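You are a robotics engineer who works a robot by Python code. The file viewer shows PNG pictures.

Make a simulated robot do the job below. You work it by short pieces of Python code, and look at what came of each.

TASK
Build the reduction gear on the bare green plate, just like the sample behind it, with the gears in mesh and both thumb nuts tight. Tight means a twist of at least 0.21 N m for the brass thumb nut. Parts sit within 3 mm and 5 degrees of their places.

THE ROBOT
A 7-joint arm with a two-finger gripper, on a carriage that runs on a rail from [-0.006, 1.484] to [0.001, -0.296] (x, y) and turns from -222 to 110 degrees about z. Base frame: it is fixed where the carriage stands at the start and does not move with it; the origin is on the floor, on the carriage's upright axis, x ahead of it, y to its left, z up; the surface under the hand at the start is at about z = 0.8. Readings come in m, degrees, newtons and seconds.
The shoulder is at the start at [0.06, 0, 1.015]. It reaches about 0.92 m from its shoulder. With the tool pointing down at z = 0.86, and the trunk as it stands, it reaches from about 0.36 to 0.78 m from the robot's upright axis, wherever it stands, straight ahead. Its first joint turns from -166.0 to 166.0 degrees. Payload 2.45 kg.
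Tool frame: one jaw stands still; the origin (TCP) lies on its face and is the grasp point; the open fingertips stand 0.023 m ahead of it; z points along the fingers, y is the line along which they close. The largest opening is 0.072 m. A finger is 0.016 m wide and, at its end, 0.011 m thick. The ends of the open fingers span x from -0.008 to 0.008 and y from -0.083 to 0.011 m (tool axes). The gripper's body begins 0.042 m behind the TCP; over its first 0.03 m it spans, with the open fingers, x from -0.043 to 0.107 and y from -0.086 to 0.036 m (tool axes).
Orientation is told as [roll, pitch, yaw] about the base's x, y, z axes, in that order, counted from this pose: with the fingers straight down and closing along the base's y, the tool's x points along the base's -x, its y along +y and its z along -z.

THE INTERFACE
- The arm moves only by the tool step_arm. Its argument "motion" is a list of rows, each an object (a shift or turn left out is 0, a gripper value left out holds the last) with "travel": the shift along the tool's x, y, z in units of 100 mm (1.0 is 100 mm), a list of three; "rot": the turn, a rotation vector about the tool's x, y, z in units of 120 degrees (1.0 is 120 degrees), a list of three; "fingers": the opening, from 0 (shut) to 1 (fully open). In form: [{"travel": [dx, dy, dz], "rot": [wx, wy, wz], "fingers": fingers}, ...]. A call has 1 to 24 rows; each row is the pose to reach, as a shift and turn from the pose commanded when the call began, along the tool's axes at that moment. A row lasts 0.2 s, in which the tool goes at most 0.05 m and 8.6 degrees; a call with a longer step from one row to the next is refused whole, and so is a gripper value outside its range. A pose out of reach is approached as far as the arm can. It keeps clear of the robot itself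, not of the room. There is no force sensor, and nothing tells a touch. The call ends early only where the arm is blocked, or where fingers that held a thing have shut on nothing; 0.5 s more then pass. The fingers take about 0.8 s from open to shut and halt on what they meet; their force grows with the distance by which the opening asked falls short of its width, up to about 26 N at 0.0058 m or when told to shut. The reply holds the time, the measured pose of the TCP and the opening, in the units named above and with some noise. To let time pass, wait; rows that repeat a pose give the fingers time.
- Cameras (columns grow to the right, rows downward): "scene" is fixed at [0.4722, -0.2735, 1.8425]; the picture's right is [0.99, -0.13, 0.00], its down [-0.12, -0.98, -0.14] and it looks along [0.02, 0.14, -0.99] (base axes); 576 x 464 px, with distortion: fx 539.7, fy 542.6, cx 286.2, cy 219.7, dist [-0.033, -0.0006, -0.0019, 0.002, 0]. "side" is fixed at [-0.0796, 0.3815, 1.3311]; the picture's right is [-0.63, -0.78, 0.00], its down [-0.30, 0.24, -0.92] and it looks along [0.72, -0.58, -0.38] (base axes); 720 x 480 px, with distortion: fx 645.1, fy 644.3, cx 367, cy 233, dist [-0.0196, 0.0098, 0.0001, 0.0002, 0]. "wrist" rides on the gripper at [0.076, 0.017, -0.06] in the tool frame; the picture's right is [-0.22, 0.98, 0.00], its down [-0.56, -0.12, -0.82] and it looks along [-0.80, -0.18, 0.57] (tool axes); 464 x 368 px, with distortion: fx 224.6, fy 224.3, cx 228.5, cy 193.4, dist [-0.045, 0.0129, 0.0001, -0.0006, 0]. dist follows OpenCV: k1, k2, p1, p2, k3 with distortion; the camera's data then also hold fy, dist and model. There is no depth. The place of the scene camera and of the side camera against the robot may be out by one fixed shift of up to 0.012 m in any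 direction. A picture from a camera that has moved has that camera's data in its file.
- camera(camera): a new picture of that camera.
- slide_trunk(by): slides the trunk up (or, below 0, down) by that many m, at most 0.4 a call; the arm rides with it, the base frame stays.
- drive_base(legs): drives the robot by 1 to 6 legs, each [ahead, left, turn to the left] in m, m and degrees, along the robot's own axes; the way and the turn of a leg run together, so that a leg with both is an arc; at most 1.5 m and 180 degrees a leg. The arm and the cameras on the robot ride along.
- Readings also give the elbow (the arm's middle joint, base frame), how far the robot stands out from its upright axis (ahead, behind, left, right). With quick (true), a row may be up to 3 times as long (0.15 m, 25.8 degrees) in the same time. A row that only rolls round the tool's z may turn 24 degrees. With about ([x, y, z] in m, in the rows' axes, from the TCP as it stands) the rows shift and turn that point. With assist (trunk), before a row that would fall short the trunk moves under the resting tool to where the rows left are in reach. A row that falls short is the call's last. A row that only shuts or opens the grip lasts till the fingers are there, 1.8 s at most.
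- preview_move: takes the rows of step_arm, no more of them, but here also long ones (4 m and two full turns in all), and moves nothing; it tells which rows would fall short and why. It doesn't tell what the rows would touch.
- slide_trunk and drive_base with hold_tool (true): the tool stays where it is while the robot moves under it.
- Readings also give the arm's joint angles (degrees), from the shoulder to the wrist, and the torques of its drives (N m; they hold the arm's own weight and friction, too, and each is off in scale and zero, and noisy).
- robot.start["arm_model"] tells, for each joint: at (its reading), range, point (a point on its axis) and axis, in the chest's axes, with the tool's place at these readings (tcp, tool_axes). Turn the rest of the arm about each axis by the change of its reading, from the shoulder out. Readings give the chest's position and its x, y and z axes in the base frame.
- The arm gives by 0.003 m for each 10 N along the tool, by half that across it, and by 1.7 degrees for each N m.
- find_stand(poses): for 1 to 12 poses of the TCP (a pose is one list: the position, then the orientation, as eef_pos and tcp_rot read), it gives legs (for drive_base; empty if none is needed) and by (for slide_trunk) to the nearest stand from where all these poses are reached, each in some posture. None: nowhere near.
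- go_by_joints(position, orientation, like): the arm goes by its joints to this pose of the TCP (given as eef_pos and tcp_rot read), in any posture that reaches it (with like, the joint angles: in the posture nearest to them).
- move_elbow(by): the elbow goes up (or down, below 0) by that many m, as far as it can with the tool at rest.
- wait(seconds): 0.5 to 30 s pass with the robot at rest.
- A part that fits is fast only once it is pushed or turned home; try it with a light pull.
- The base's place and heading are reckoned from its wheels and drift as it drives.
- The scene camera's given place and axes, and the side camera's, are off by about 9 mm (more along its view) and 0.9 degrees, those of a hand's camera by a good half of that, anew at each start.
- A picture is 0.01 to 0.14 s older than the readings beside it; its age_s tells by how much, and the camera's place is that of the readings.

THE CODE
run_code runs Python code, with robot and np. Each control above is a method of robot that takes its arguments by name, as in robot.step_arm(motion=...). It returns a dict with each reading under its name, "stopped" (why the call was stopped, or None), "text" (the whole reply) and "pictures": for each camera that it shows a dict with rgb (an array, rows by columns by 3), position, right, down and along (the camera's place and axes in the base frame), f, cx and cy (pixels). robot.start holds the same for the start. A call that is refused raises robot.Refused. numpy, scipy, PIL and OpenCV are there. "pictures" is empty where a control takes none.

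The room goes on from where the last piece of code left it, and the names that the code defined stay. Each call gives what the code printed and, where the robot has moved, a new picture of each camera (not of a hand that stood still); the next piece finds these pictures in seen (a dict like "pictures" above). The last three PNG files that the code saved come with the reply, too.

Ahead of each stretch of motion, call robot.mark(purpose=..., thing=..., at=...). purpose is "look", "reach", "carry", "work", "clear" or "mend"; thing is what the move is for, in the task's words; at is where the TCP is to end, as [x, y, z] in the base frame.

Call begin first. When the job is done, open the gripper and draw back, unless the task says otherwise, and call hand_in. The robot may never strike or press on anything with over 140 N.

Request:
begin()

```text
The code runs in /workdir/runs/start0.
time: 0.0
eef_pos: [0.379, 0.0371, 1.0957]
tcp_rot: [0.0, 0.1, 0.0]
gripper_width: 0.0723
joint angles: [-1.5, -1.4, 4.9, 124.3, -18.2, 67.0, -12.0]
joint torques: [0.1, -5.72, 0.83, -8.65, -0.16, -0.08, -0.12]
elbow: [0.0884, 0.0044, 1.4192]
trunk travel left (down, up): [-0.498, 0.092]
robot x, y, heading: [0.0001, -0.0016, -0.1]
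stands out: [0.432, 0.228, 1.695, 0.506]
chest position: [0.0011, -0.0001, 1.0142]
chest axes: [[1.0, 0.0, 0.0], [0.0, 1.0, 0.0], [0.0, 0.0, 1.0]]
at 0 s; pictures: scene, wrist, side
```

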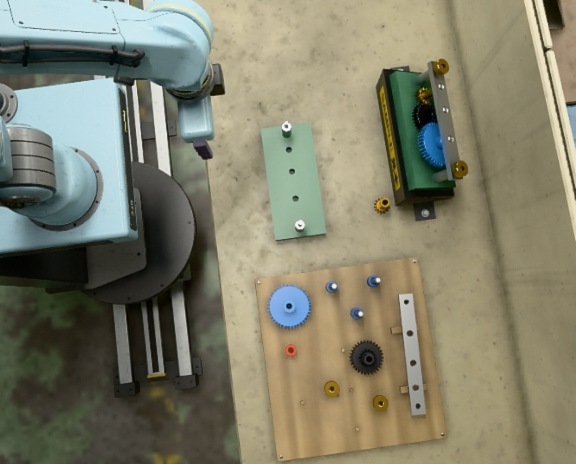

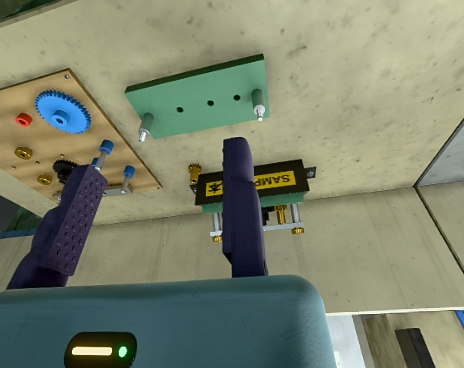

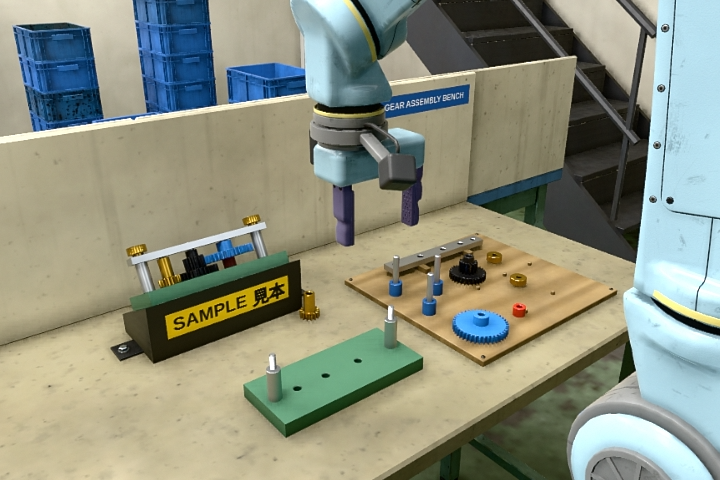

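```python
import cv2, json
from PIL import Image
print({k:(v if k not in('pictures','text') else '...') for k,v in robot.start.items()})
P=robot.start['pictures']
for k,v in P.items(): print(k,{a:b for a,b in v.items() if a!='rgb'})
def crop(img,x0,y0,x1,y1,s,name):
    im=Image.fromarray(np.asarray(img).astype(np.uint8)).crop((x0,y0,x1,y1)).resize(((x1-x0)*s,(y1-y0)*s),Image.BICUBIC); im.save(name)
crop(P['side']['rgb'],100,190,340,380,5,'a.png')
crop(P['side']['rgb'],330,220,630,390,4,'b.png')
crop(P['scene']['rgb'],350,40,490,240,6,'c.png')
```

```text
{'stopped': None, 'text': '...', 'time': 0.0, 'eef_pos': [0.379, 0.0371, 1.0957], 'tcp_rot': [0.0, 0.1, 0.0], 'gripper_width': 0.0723, 'joint angles': [-1.5, -1.4, 4.9, 124.3, -18.2, 67.0, -12.0], 'joint torques': [0.1, -5.72, 0.83, -8.65, -0.16, -0.08, -0.12], 'elbow': [0.0884, 0.0044, 1.4192], 'trunk travel left (down, up)': [-0.498, 0.092], 'robot x, y, heading': [0.0001, -0.0016, -0.1], 'stands out': [0.432, 0.228, 1.695, 0.506], 'chest position': [0.0011, -0.0001, 1.0142], 'chest axes': [[1.0, 0.0, 0.0], [0.0, 1.0, 0.0], [0.0, 0.0, 1.0]], 'pictures': '...', 'arm_model': {'at': [-1.53, -1.42, 4.91, 124.28, -18.19, 67.05, -11.96], 'range': [[-164.0, 164.0], [-84.0, 118.0], [-147.0, 147.0], [2.0, 147.0], [-164.0, 164.0], [-164.0, 164.0], [-172.0, 172.0]], 'point': [[0.06, 0.0, -0.1684], [0.06, 0.0, 0.0], [0.057, -0.0001, 0.1217], [0.0879, 0.004, 0.4067], [0.1952, 0.0161, 0.3826], [0.3792, 0.0366, 0.263], [0.3791, 0.0366, 0.193]], 'axis': [[0.0, 0.0, -1.0], [-0.0268, 0.9996, 0.0], [-0.0248, -0.0007, 0.9997], [-0.1122, 0.9937, -0.0021], [0.8348, 0.0931, -0.5426], [0.1795, 0.8471, -0.5002], [0.0, -0.0001, -1.0]], 'slides': [False, False, False, False, False, False, False], 'tcp': [0.3791, 0.0366, 0.0814], 'tool_axes': [[-1.0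, 0.0, 0.0], [0.0, 1.0, -0.0001], [0.0, -0.0001, -1.0]]}}
scene {'position': array([ 0.4722, -0.2735,  1.8425]), 'right': array([ 0.9921, -0.1252,  0.    ]), 'down': array([-0.124 , -0.9825, -0.1392]), 'along': array([ 0.0174,  0.1381, -0.9903]), 'f': 539.7, 'cx': 286.2, 'cy': 219.7, 'fy': 542.6, 'dist': array([-0.033 , -0.0006, -0.0019,  0.002 ,  0.    ]), 'model': 'radial', 'age_s': 0.04}
wrist {'position': array([0.3023, 0.0537, 1.1545]), 'right': array([2.168e-01, 9.762e-01, 7.000e-04]), 'down': array([ 0.5587, -0.1246,  0.82  ]), 'along': array([ 0.8005, -0.1773, -0.5724]), 'f': 224.6, 'cx': 228.5, 'cy': 193.4, 'fy': 224.3, 'dist': array([-0.045 ,  0.0129,  0.0001, -0.0006,  0.    ]), 'model': 'radial', 'age_s': 0.027}
side {'position': array([-0.0796,  0.3815,  1.3311]), 'right': array([-0.6282, -0.7781,  0.    ]), 'down': array([-0.2979,  0.2405, -0.9238]), 'along': array([ 0.7188, -0.5803, -0.3829]), 'f': 645.1, 'cx': 367.0, 'cy': 233.0, 'fy': 644.3, 'dist': array([-0.0196,  0.0098,  0.0001,  0.0002,  0.    ]), 'model': 'radial', 'age_s': 0.047}
at 0 s; pictures: a.png, b.png, c.png
```

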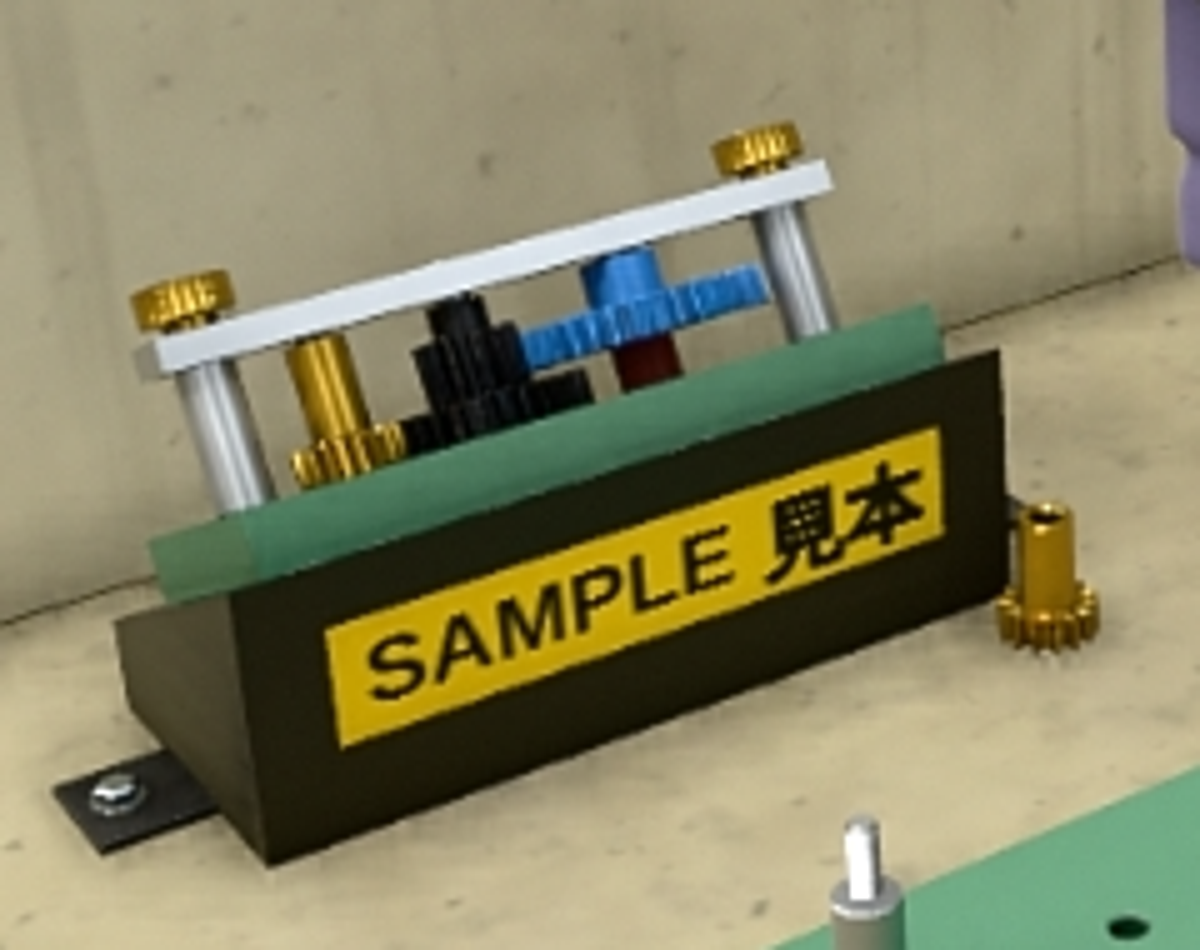

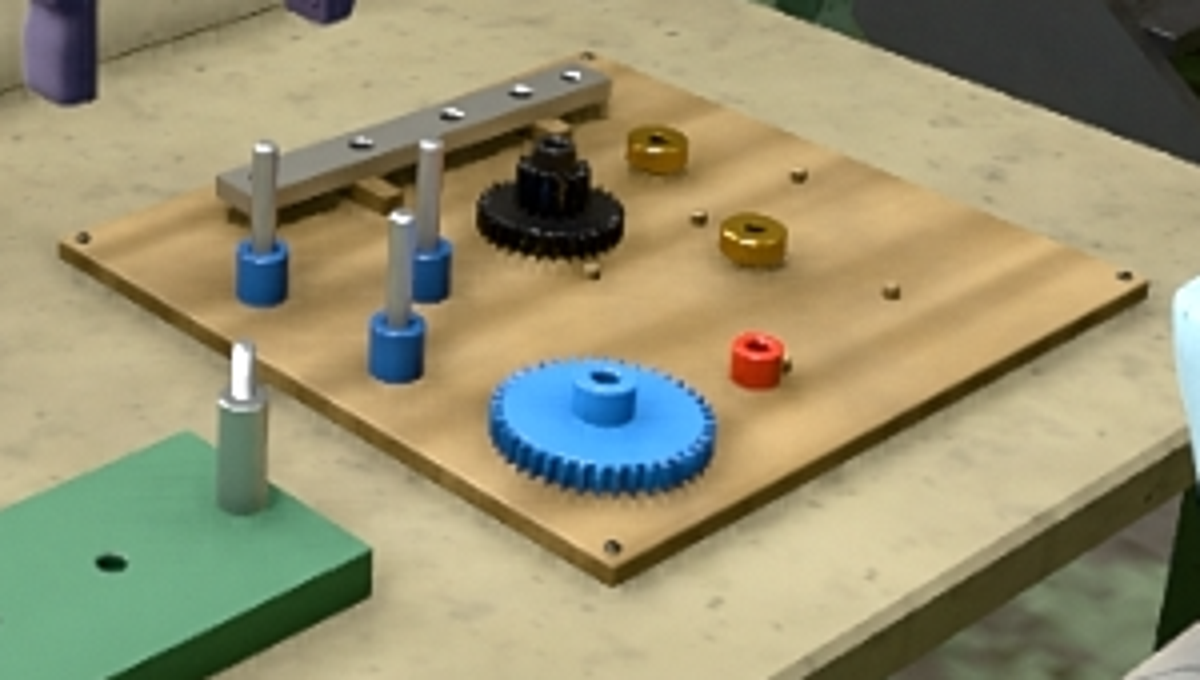

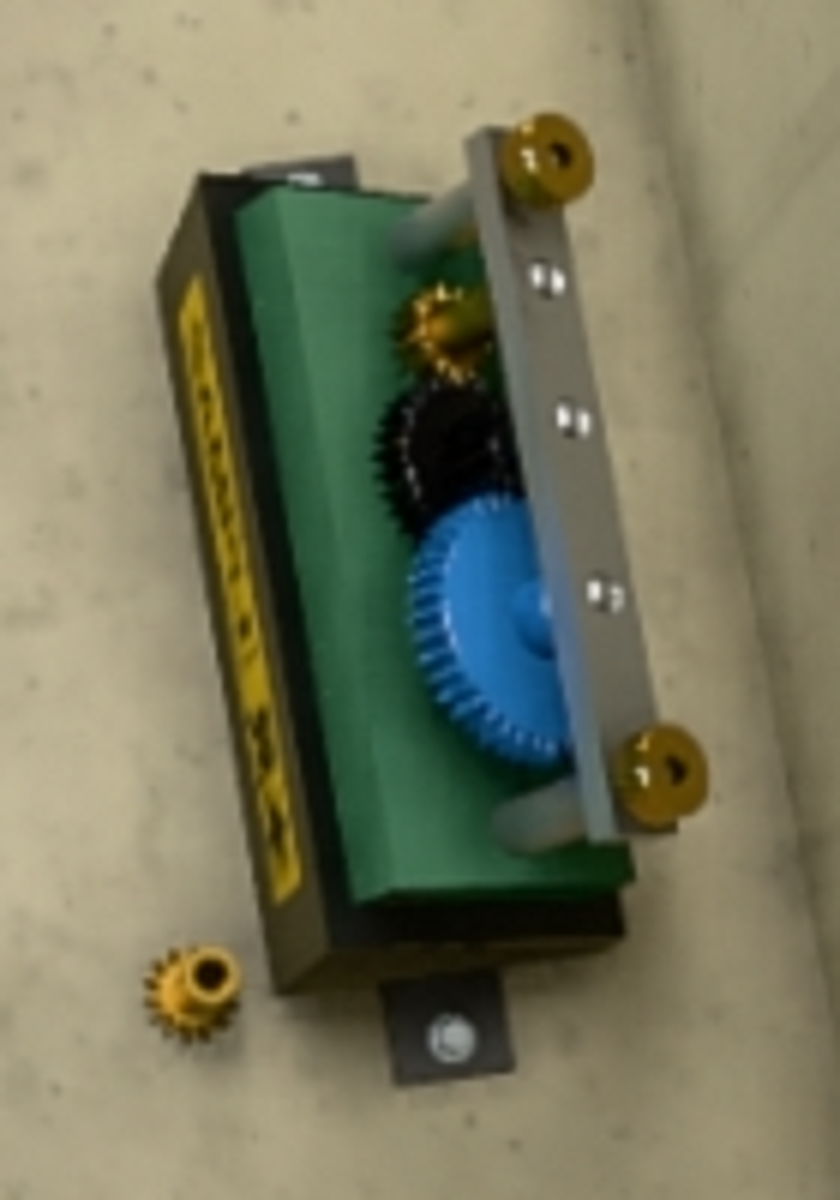

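```python
def grab(cam,n=8):
    acc=None
    for i in range(n):
        r=robot.camera(camera=cam); p=r['pictures'][cam]
        a=np.asarray(p['rgb']).astype(float)
        acc=a if acc is None else acc+a
    q=dict(p); q['rgb']=acc/n
    return q
import time
t=time.time()
S0=grab('scene',12); D0=grab('side',12); W0=grab('wrist',12)
print(time.time()-t)
r=robot.camera(camera='wrist'); print({k:v for k,v in r.items() if k!='pictures'})
def crop(img,x0,y0,x1,y1,s,name,gamma=1.0,grid=0):
    a=np.clip(np.asarray(img).astype(np.float32),0,255)
    a=255*(a/255)**gamma
    M=np.array([[s,0,-(x0-0.5)*s-0.5],[0,s,-(y0-0.5)*s-0.5]],float)
    b=cv2.warpAffine(a,M,((x1-x0)*s,(y1-y0)*s),flags=cv2.INTER_CUBIC)
    b=np.ascontiguousarray(np.clip(b,0,255).astype(np.uint8))
    if grid:
        for x in range((x0//grid+1)*grid,x1,grid):
            X=int((x-x0+0.5)*s); cv2.line(b,(X,0),(X,8),(255,255,0),1); cv2.putText(b,str(x),(X-12,20),0,0.4,(255,255,0),1)
        for y in range((y0//grid+1)*grid,y1,grid):
            Y=int((y-y0+0.5)*s); cv2.line(b,(0,Y),(8,Y),(255,255,0),1); cv2.putText(b,str(y),(10,Y+4),0,0.4,(255,255,0),1)
    if name: Image.fromarray(b).save(name)
    return b
crop(S0['rgb'],250,250,450,464,5,'a.png',grid=10)
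crop(S0['rgb'],250,110,340,250,8,'b.png',grid=10)
crop(W0['rgb'],0,40,330,260,4,'c.png',grid=10)
```

```text
9.738237857818604
{'stopped': None, 'text': 'taken', 'taken': ''}
at 0 s; pictures: a.png, b.png, c.png
```

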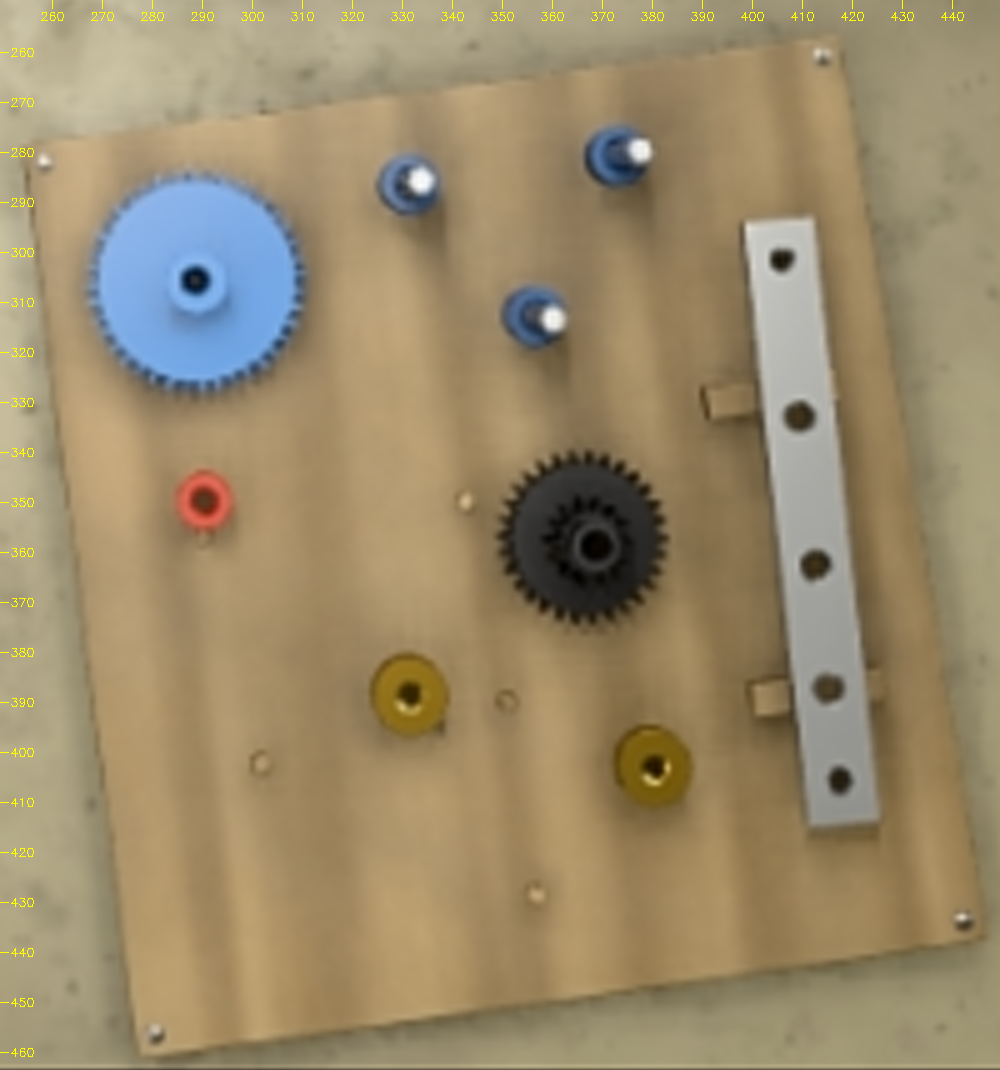

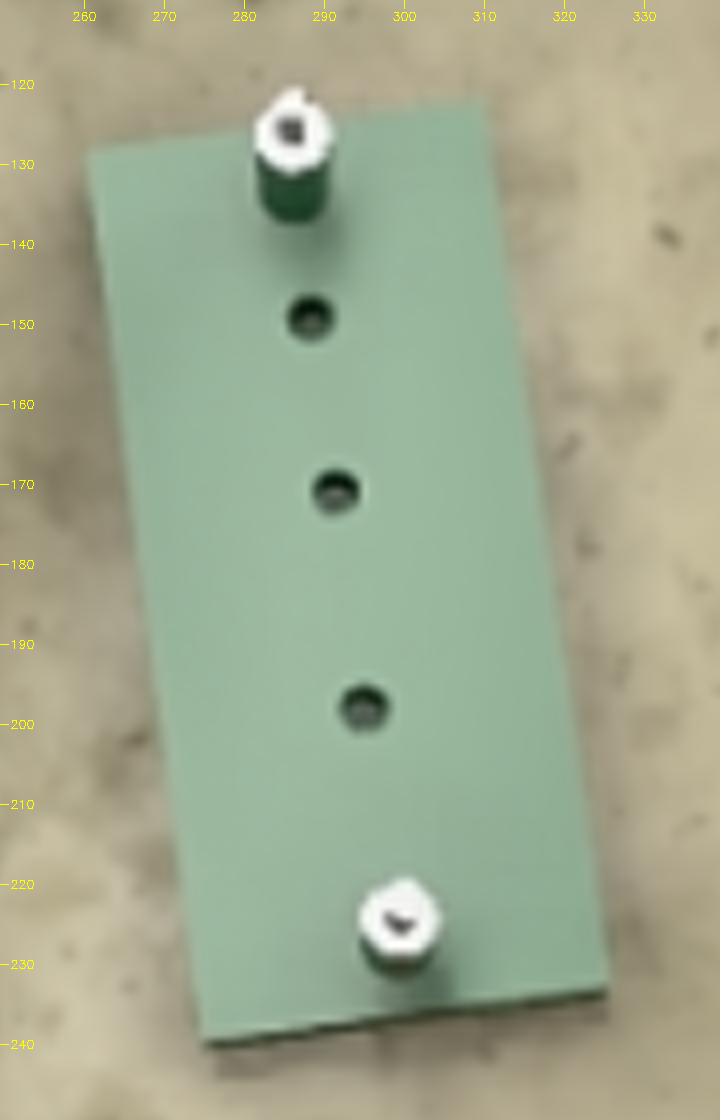

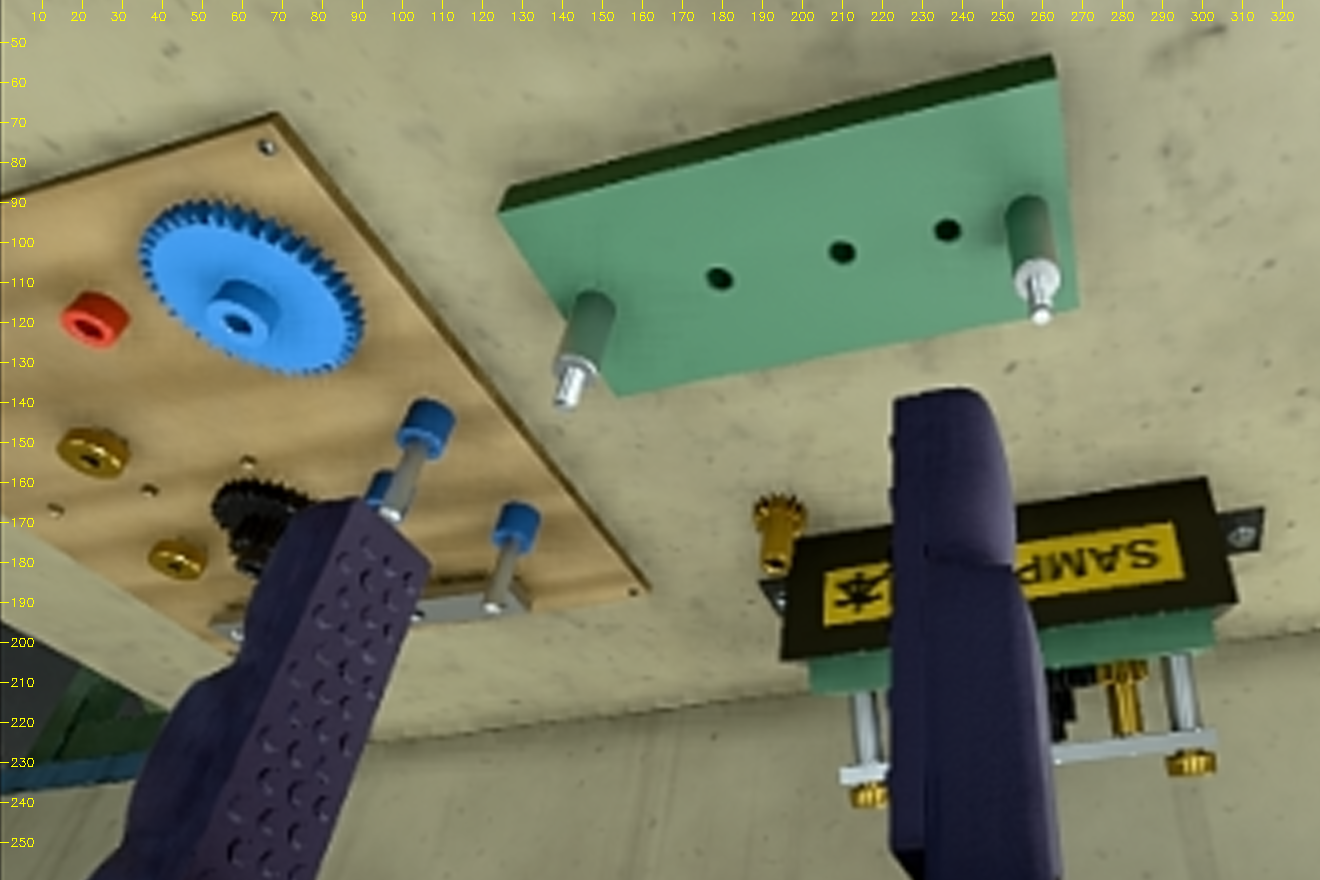

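```python
crop(D0['rgb'],230,280,440,450,6,'a.png',grid=10)
crop(D0['rgb'],335,225,495,330,8,'b.png',grid=10,gamma=0.8)
crop(D0['rgb'],440,240,625,375,7,'c.png',grid=10)
```

```text
at 0 s; pictures: a.png, b.png, c.png
```

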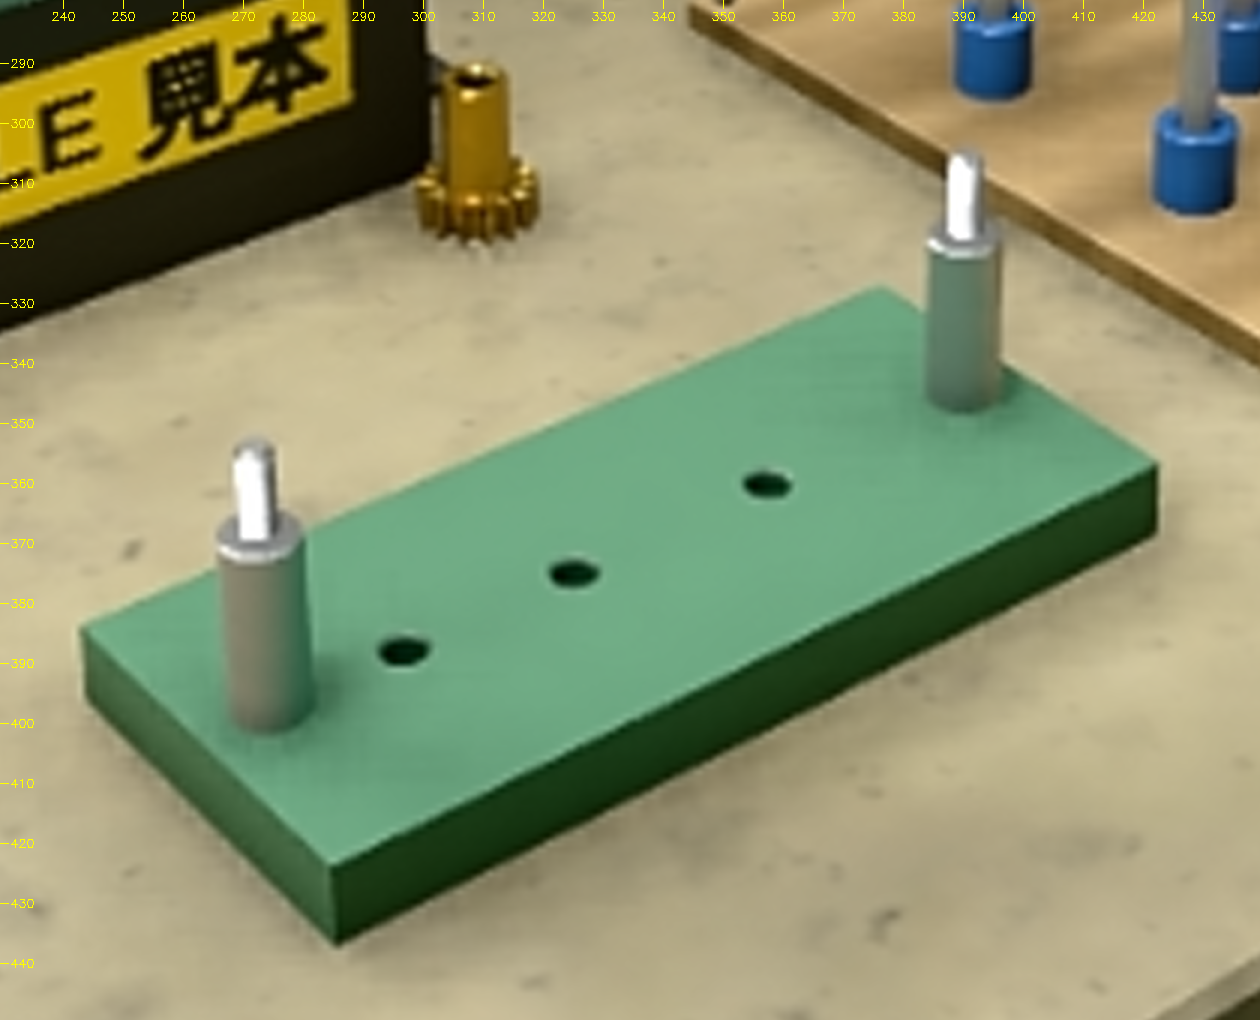

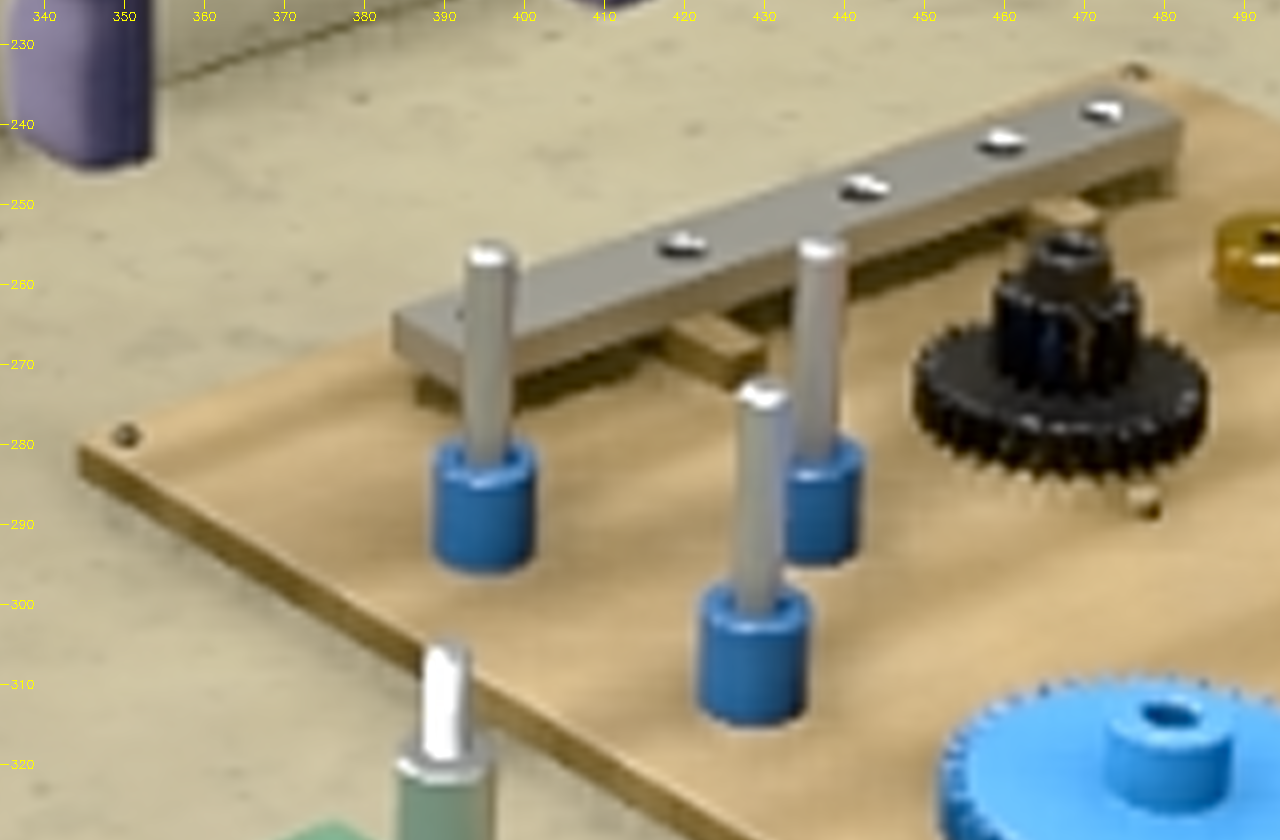

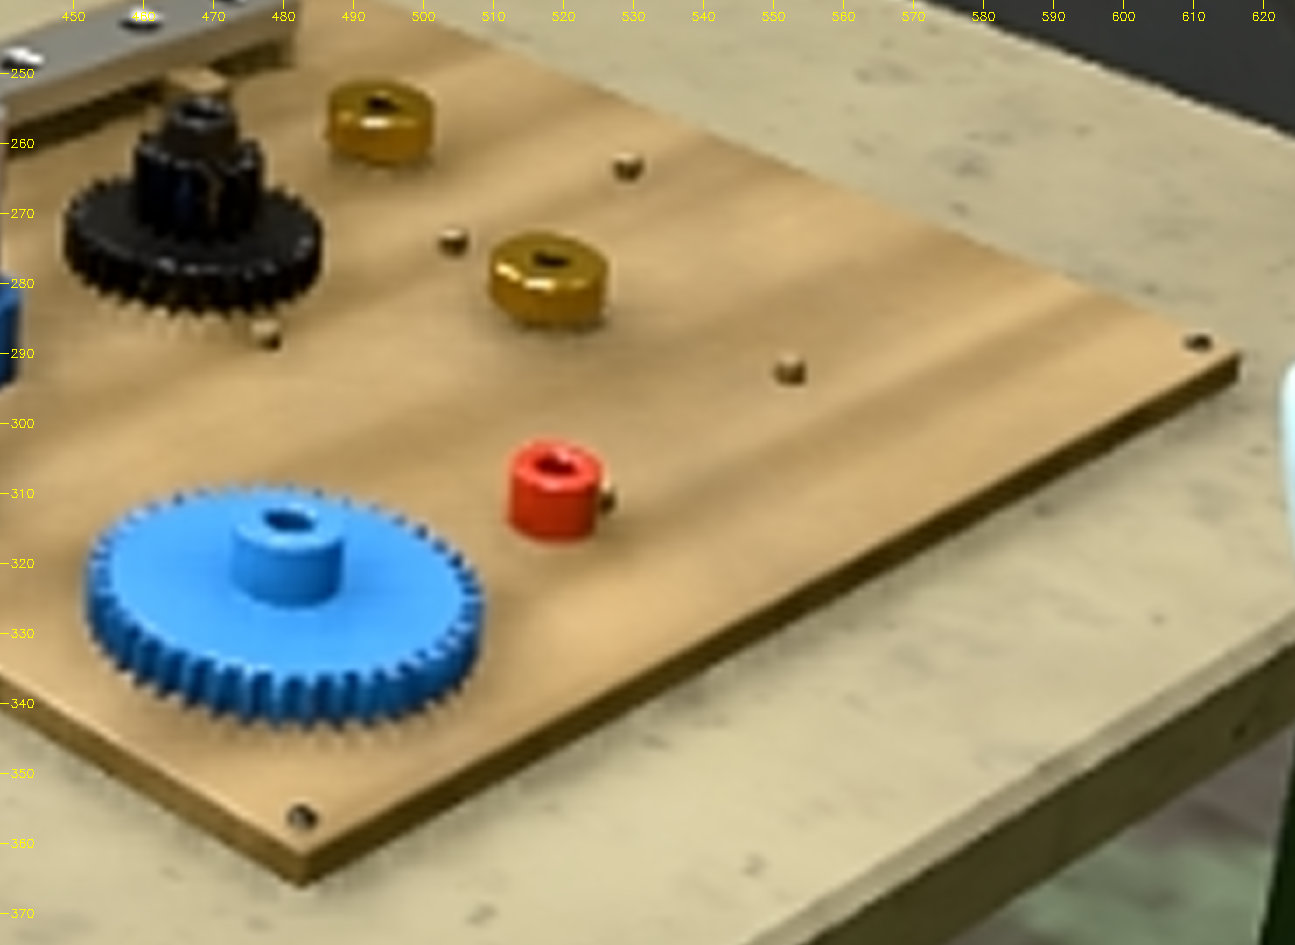

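```python
from scipy.spatial.transform import Rotation as Rot
from scipy.optimize import least_squares
np.set_printoptions(precision=4,suppress=True,linewidth=150)
R0=np.diag([-1.,1,-1])
def Rtool(rpy): return Rot.from_euler('xyz',rpy,degrees=True).as_matrix()@R0
def camR(p):
    M=np.array([p['right'],p['down'],p['along']]).T
    u,s,v=np.linalg.svd(M); return u@v
K={k:(P[k]['f'],P[k]['fy'],P[k]['cx'],P[k]['cy'],np.array(P[k]['dist'])) for k in P}
def proj(cam,R,t,X):
    fx,fy,cx,cy,d=K[cam]
    Y=(np.atleast_2d(X)-t)@R
    x=Y[:,0]/Y[:,2]; y=Y[:,1]/Y[:,2]; r2=x*x+y*y
    f=1+d[0]*r2+d[1]*r2*r2
    xd=x*f+2*d[2]*x*y+d[3]*(r2+2*x*x); yd=y*f+d[2]*(r2+2*y*y)+2*d[3]*x*y
    return np.c_[fx*xd+cx,fy*yd+cy]
def ray(cam,R,uv):
    fx,fy,cx,cy,d=K[cam]
    n=cv2.undistortPointsIter(np.array(uv,float).reshape(-1,1,2),np.array([[fx,0,cx],[0,fy,cy],[0,0,1]]),d,None,None,(3,50,1e-9)).reshape(-1,2)
    return np.c_[n,np.ones(len(n))]@R.T
def onz(cam,R,t,uv,z):
    r=ray(cam,R,uv); return t+r*((z-t[2])/r[:,2])[:,None]
OBS={}
def add(view,x0,y0,s,**pts):
    for k,(X,Y) in pts.items(): OBS[(view,k)]=np.array([x0+(X+.5)/s-.5,y0+(Y+.5)/s-.5])
add('scene',250,110,8,cNP=(89,150),cFP=(485,100),cNM=(203,1040),cFM=(608,987),H1=(311,318),H2=(336,491),H3=(364,708),shA=(293,133),shB=(400,920))
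add('side',230,280,6,cNP=(331,866),cFP=(80,628),cFM=(881,285),cNM=(1158,463),dNP=(337,946),dNM=(1157,534),H1=(404,651),H2=(574,573),H3=(767,485),shA=(259,536),tA=(253,447),shB=(963,238),tB=(965,157),pin=(475,77))
add('w0',0,40,4,cNP=(1057,79),cNM=(498,211),cFM=(619,396),cFP=(1079,307),dNP=(1052,54),dNM=(508,187),H1=(947,230),H2=(842,252),H3=(719,278),shA=(1037,276),tA=(1041,316),shB=(577,368),tB=(566,402),pin=(777,565),sNP=(266,147),sFP=(633,592),blue=(237,323),red=(89,327),nut1=(90,459),nut2=(175,565),s1=(390,514),s2=(493,607))
add('scene',250,250,5,sNP=(44,161),sFP=(823,57),sNM=(156,1034),sFM=(963,920),blue=(195,280),red=(204,500),nut1=(409,693),nut2=(654,767),black=(596,546),s1=(421,181),s2=(639,150),s3=(552,319),b2=(799,416),b3=(815,565),b4=(828,688),b5=(839,780),p1=(465,501),p2=(506,701),p3=(261,764),p4=(536,894))
add('scene',350,40,6,pin=(210,973))
add('side',335,225,8,sFP=(126,435),sFM=(1135,71),s2=(490,255),s3=(822,248),s1=(764,392),b2=(683,244),b3=(864,187),b4=(1001,142),b5=(1102,110),black=(1068,247),blue=(1170,715))
add('side',440,240,7,sNP=(302,817),sNM=(1198,342),red=(555,462),nut1=(550,259),nut2=(381,103),p1=(265,328),p2=(453,236),p3=(790,365),p4=(628,162))
VIEW={'scene':('scene',camR(S0),np.array(S0['position'])),'side':('side',camR(D0),np.array(D0['position'])),'w0':('wrist',camR(W0),np.array(W0['position']))}
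print(W0['position'],P['wrist']['position'])
CAL={c:np.zeros(6) for c in K}
def pose(view,cal=None):
    c,R,t=VIEW[view] if isinstance(view,str) else view
    d=(cal or CAL)[c]
    return c,R@Rot.from_rotvec(d[3:]).as_matrix(),t+R@d[:3]
def tri(name):
    A=np.zeros((3,3));b=np.zeros(3)
    for (v,k),uv in OBS.items():
        if k==name:
            c,R,t=pose(v); r=ray(c,R,uv)[0]; r/=np.linalg.norm(r); M=np.eye(3)-np.outer(r,r); A+=M; b+=M@t
    return np.linalg.solve(A,b)
LEVEL=[['cNP','cFP','cNM','cFM','H1','H2','H3'],['shA','shB'],['tA','tB'],['sNP','sFP','sNM','sFM'],['s1','s2','s3'],['b2','b3','b4','b5'],['p1','p2','p3','p4'],['nut1','nut2'],['dNP','dNM']]
VERT=[('cNP','dNP'),('cNM','dNM'),('shA','tA'),('shB','tB')]
def BA(show=True):
    global PT
    names=sorted({k for v,k in OBS if sum(1 for vv,kk in OBS if kk==k)>1})
    x0=np.r_[CAL['scene'],CAL['side'],CAL['wrist'],np.concatenate([tri(n) for n in names])]
    idx={n:i for i,n in enumerate(names)}
    byv={v:[k for vv,k in OBS if vv==v and k in idx] for v in VIEW}
    def res(x,det=False):
        cal={'scene':x[:6],'side':x[6:12],'wrist':x[12:18]}; X=x[18:].reshape(-1,3); r=[]
        for v,ks in byv.items():
            if not ks: continue
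            e=proj(*pose(v,cal),X[[idx[k] for k in ks]])-np.array([OBS[(v,k)] for k in ks])
            if det: print(v,'rms',np.sqrt((e**2).mean()).round(2),{k:tuple(ee.round(1)) for k,ee in zip(ks,e) if np.abs(ee).max()>0.6})
            r.append(e.ravel()/0.3)
        for c,sp,sr in(('scene',.008,.011),('side',.008,.011),('wrist',.003,.006)):
            r+= [cal[c][:3]/sp,cal[c][3:]/sr]
        for g in LEVEL:
            z=X[[idx[k] for k in g if k in idx],2]; r.append((z-z.mean())/0.0002)
        for a,b in VERT: r.append((X[idx[a],:2]-X[idx[b],:2])/0.0002)
        return np.concatenate(r)
    s=least_squares(res,x0,loss='soft_l1',f_scale=2,x_scale=0.001)
    x=s.x; CAL.update({'scene':x[:6],'side':x[6:12],'wrist':x[12:18]})
    PT={n:x[18:].reshape(-1,3)[i] for n,i in idx.items()}
    sd=np.sqrt(np.diag(np.linalg.inv(s.jac.T@s.jac)))
    res(x,True); print(CAL)
    if show:
        for n,i in idx.items(): print(n,PT[n],sd[18+3*i:21+3*i])
BA()
```

```text
[0.3023 0.0537 1.1545] [0.3023 0.0537 1.1545]
scene rms 0.11 {}
side rms 0.12 {}
w0 rms 0.23 {'tB': (np.float64(-0.2), np.float64(0.7))}
{'scene': array([-0.0014, -0.0099, -0.01  ,  0.0038, -0.0037,  0.0021]), 'wrist': array([-0.0006, -0.0006, -0.0002, -0.0077,  0.0009,  0.0035]), 'side': array([ 0.0002,  0.004 ,  0.0103, -0.0096, -0.0019, -0.0049])}
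H1 [0.5088 0.0215 0.8208] [0.0039 0.0031 0.0053]
H2 [ 0.5092 -0.0228  0.8208] [0.004  0.0032 0.0053]
H3 [ 0.5093 -0.0768  0.8208] [0.004  0.0034 0.0053]
b2 [ 0.6868 -0.3572  0.8326] [0.0059 0.0058 0.0053]
b3 [ 0.6841 -0.4114  0.8325] [0.0059 0.0064 0.0053]
b4 [ 0.6822 -0.4553  0.8325] [0.006  0.0068 0.0053]
b5 [ 0.6809 -0.4883  0.8325] [0.006  0.0071 0.0053]
black [ 0.6026 -0.3912  0.853 ] [0.0051 0.006  0.0051]
blue [ 0.4705 -0.279   0.8383] [0.004  0.0048 0.0052]
cFM [ 0.5594 -0.1511  0.8208] [0.0045 0.004  0.0053]
cFP [0.5584 0.0712 0.8207] [0.0044 0.0032 0.0053]
cNM [ 0.4604 -0.1519  0.8208] [0.0037 0.0038 0.0053]
cNP [0.4594 0.0706 0.8208] [0.0036 0.003  0.0053]
dNM [ 0.4604 -0.152   0.8016] [0.0037 0.0038 0.0055]
dNP [0.4593 0.0706 0.8015] [0.0036 0.003  0.0055]
nut1 [ 0.5295 -0.4387  0.8263] [0.0047 0.0064 0.0054]
nut2 [ 0.6154 -0.4761  0.8262] [0.0054 0.0069 0.0054]
p1 [ 0.5612 -0.3735  0.8153] [0.0048 0.0058 0.0055]
p2 [ 0.5659 -0.4478  0.8152] [0.005  0.0066 0.0055]
p3 [ 0.4719 -0.4586  0.8152] [0.0044 0.0066 0.0055]
p4 [ 0.5667 -0.5179  0.8152] [0.0052 0.0073 0.0055]
pin [ 0.6758 -0.1096  0.8441] [0.0054 0.0039 0.0052]
red [ 0.4633 -0.3595  0.8267] [0.0041 0.0056 0.0053]
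s1 [ 0.5555 -0.2539  0.8795] [0.0044 0.0047 0.0048]
s2 [ 0.6346 -0.2528  0.8794] [0.0051 0.0048 0.0048]
s3 [ 0.595  -0.308   0.8795] [0.0049 0.0052 0.0048]
sFM [ 0.7232 -0.5485  0.8123] [0.0066 0.0078 0.0055]
sFP [ 0.7214 -0.2263  0.8123] [0.0061 0.0048 0.0055]
sNM [ 0.4206 -0.5504  0.8123] [0.0044 0.0075 0.0055]
sNP [ 0.4185 -0.2279  0.8123] [0.0036 0.0044 0.0055]
shA [0.5087 0.0543 0.8639] [0.0039 0.0031 0.0049]
shB [ 0.5093 -0.134   0.8639] [0.004  0.0037 0.0049]
tA [0.5088 0.0543 0.8854] [0.0039 0.0031 0.0047]
tB [ 0.5092 -0.1339  0.8853] [0.004  0.0037 0.0047]
at 0 s; pictures: none, as the robot has not moved
```

```python
crop(D0['rgb'],115,205,325,330,7,'a.png',grid=10,gamma=0.7)
crop(S0['rgb'],365,50,480,225,7,'b.png',grid=10,gamma=0.7)
print(robot.find_stand(poses=[[0.697,-0.395,0.84,0,0,-90],[0.673,-0.395,0.84,0,0,90],[0.615,-0.462,0.835,0,0,0],[0.509,0.068,0.9,0,0,0],[0.676,-0.1,0.85,0,0,0]])['text'])
```

```text
legs: [[0.0011, -0.2931, 0.0]]
by: 0.0
at 0 s; pictures: scene, wrist, side, a.png, b.png
```

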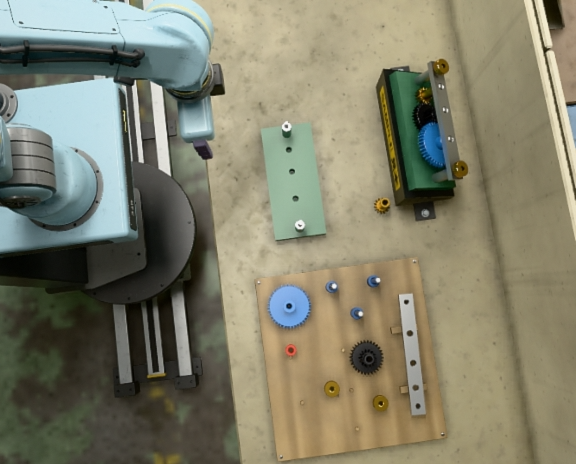

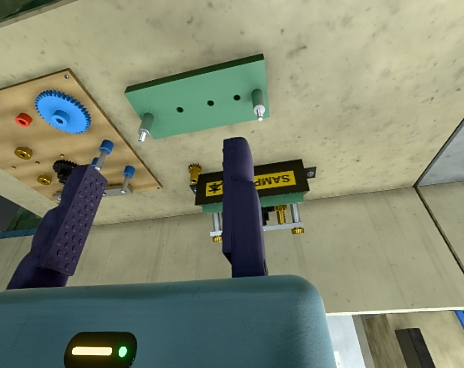

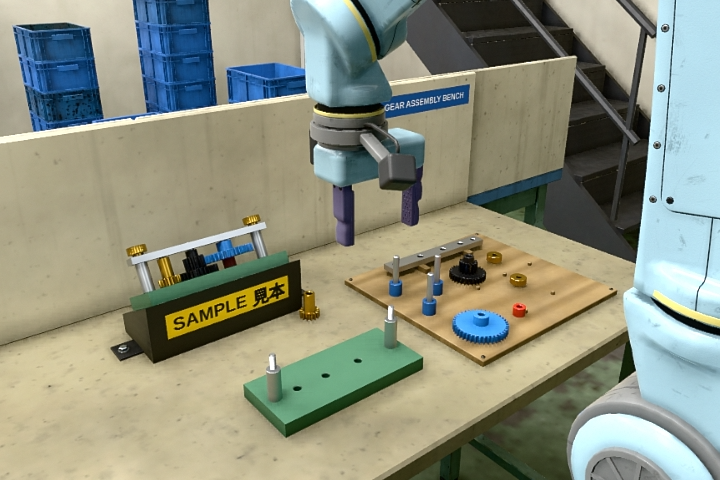

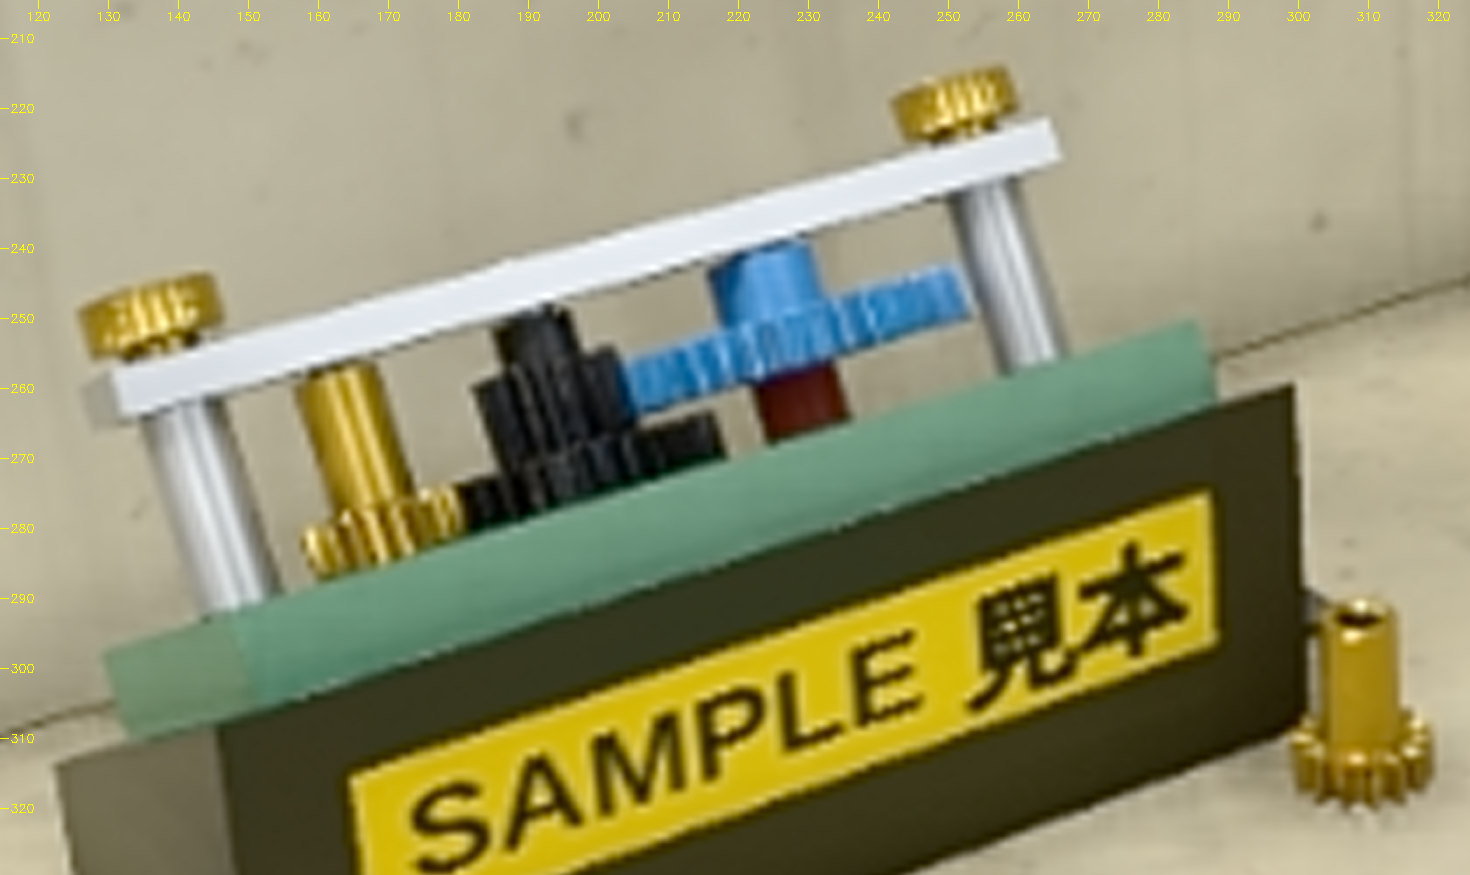

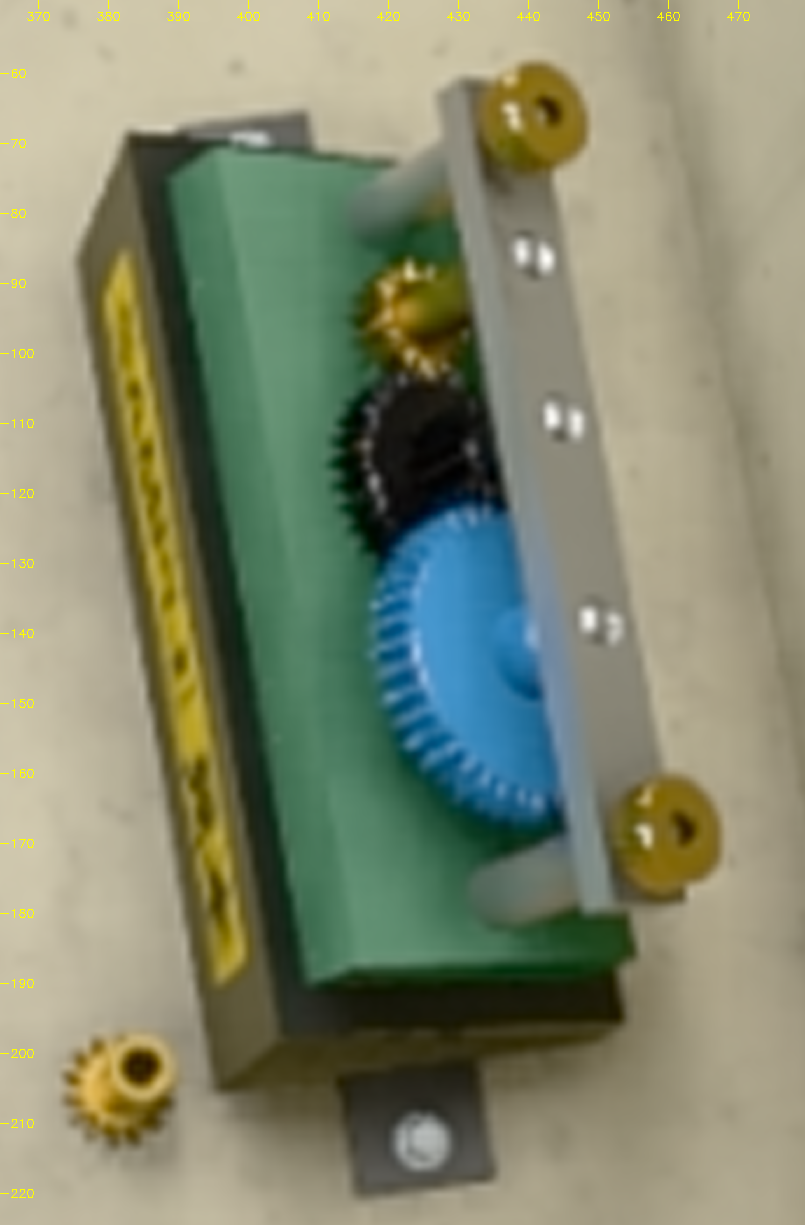

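```python
add('side',115,205,7,mBox=(1294,384),mPl=(1198,320),mPl2=(234,614),mBr=(1049,116),mBr2=(109,371),mBox2=(215,724))
add('scene',365,50,7,mBox=(280,1040),mPl=(352,968),mPl2=(222,146),mBr=(612,909),mBr2=(462,78),mBox2=(127,132))
for k in ['mBox','mPl','mPl2','mBr','mBr2','mBox2']: print(k,tri(k))
AM=robot.start['arm_model']
def FK(q):
    T=np.eye(4)
    for i in range(7):
        a=np.array(AM['axis'][i]);a/=np.linalg.norm(a);p=np.array(AM['point'][i])
        R=Rot.from_rotvec(a*np.radians(q[i]-AM['at'][i])).as_matrix()
        M=np.eye(4);M[:3,:3]=R;M[:3,3]=p-R@p;T=T@M
    return T[:3,:3]@np.array(AM['tcp'])+T[:3,3],T[:3,:3]@np.array(AM['tool_axes']).T
def IK(p,R,q0,chest):
    lo,hi=np.array(AM['range']).T
    def f(q):
        a,b=FK(q); return np.r_[(a+chest-p)*1000,np.degrees(Rot.from_matrix(b@R.T).as_rotvec())*5,(q-q0)*0.005]
    s=least_squares(f,q0,bounds=(lo,hi)); return s.x.round(0),np.abs(s.fun[:6]).max().round(2)
q0=np.array(AM['at'])
for by in (-0.2,-0.25):
  for p,y in [([0.697,-0.395,0.84],-90),([0.673,-0.395,0.84],90),([0.615,-0.462,0.835],0),([0.509,0.068,0.9],0),([0.676,-0.1,0.85],0),([0.676,-0.1,0.95],0),([0.52,-0.04,0.88],-90),([0.5,-0.04,0.88],90),([0.463,-0.35,0.84],0)]:
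    print(by,p,y,IK(np.array(p),Rtool([0,0,y]),q0,np.array([0,by,1.015])))
print(robot.preview_move(motion=[{"rot":[0,0,0.19]}],about=[0,-0.014,0])['text'])
import inspect
print([m for m in dir(robot) if not m.startswith('_')])
```

```text
mBox [ 0.7043 -0.1141  0.8888]
mPl [ 0.7221 -0.1004  0.9021]
mPl2 [0.7232 0.1218 0.9015]
mBr [ 0.7809 -0.099   0.933 ]
mBr2 [0.78   0.1206 0.9324]
mBox2 [0.702  0.1344 0.8904]
-0.2 [0.697, -0.395, 0.84] -90 (array([ 10.,  63., -15.,  62.,  -2.,  67.,  46.]), np.float64(0.0))
-0.2 [0.673, -0.395, 0.84] 90 (array([  27.,   60.,   19.,   70.,  -37.,   62., -112.]), np.float64(0.0))
-0.2 [0.615, -0.462, 0.835] 0 (array([ 28.,  55.,   4.,  79., -19.,  53., -36.]), np.float64(0.0))
-0.2 [0.509, 0.068, 0.9] 0 (array([-30.,  39.,   2., 101., -14.,  46.,  20.]), np.float64(0.0))
-0.2 [0.676, -0.1, 0.85] 0 (array([ -8.,  55.,   2.,  76., -18.,  57.,  -4.]), np.float64(0.0))
-0.2 [0.676, -0.1, 0.95] 0 (array([ -8.,  47.,   3.,  73., -22.,  70.,  -9.]), np.float64(0.0))
-0.2 [0.52, -0.04, 0.88] -90 (array([-37.,  40., -24., 109.,  16.,  42.,  75.]), np.float64(0.0))
-0.2 [0.5, -0.04, 0.88] 90 (array([ -3.,  38.,  24., 113., -37.,  39., -56.]), np.float64(0.0))
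-0.2 [0.463, -0.35, 0.84] 0 (array([ 24.,  38.,   5., 121., -14.,  24., -19.]), np.float64(0.0))
-0.25 [0.697, -0.395, 0.84] -90 (array([  5.,  61., -16.,  67.,  -0.,  64.,  50.]), np.float64(0.0))
-0.25 [0.673, -0.395, 0.84] 90 (array([  24.,   58.,   19.,   74.,  -37.,   60., -105.]), np.float64(0.0))
-0.25 [0.615, -0.462, 0.835] 0 (array([ 24.,  53.,   4.,  85., -18.,  50., -30.]), np.float64(0.0))
-0.25 [0.509, 0.068, 0.9] 0 (array([-34.,  42.,   2.,  95., -15.,  50.,  23.]), np.float64(0.0))
-0.25 [0.676, -0.1, 0.85] 0 (array([-13.,  56.,   2.,  73., -18.,  59.,  -1.]), np.float64(0.0))
-0.25 [0.676, -0.1, 0.95] 0 (array([-12.,  49.,   2.,  70., -22.,  72.,  -5.]), np.float64(0.0))
-0.25 [0.52, -0.04, 0.88] -90 (array([-42.,  42., -24., 105.,  14.,  45.,  80.]), np.float64(0.0))
-0.25 [0.5, -0.04, 0.88] 90 (array([ -9.,  40.,  23., 109., -36.,  42., -53.]), np.float64(0.0))
-0.25 [0.463, -0.35, 0.84] 0 (array([ 17.,  37.,   4., 124., -13.,  22., -13.]), np.float64(0.0))
every row is in reach
['Refused', 'start']
at 0 s; pictures: scene, wrist, side
```

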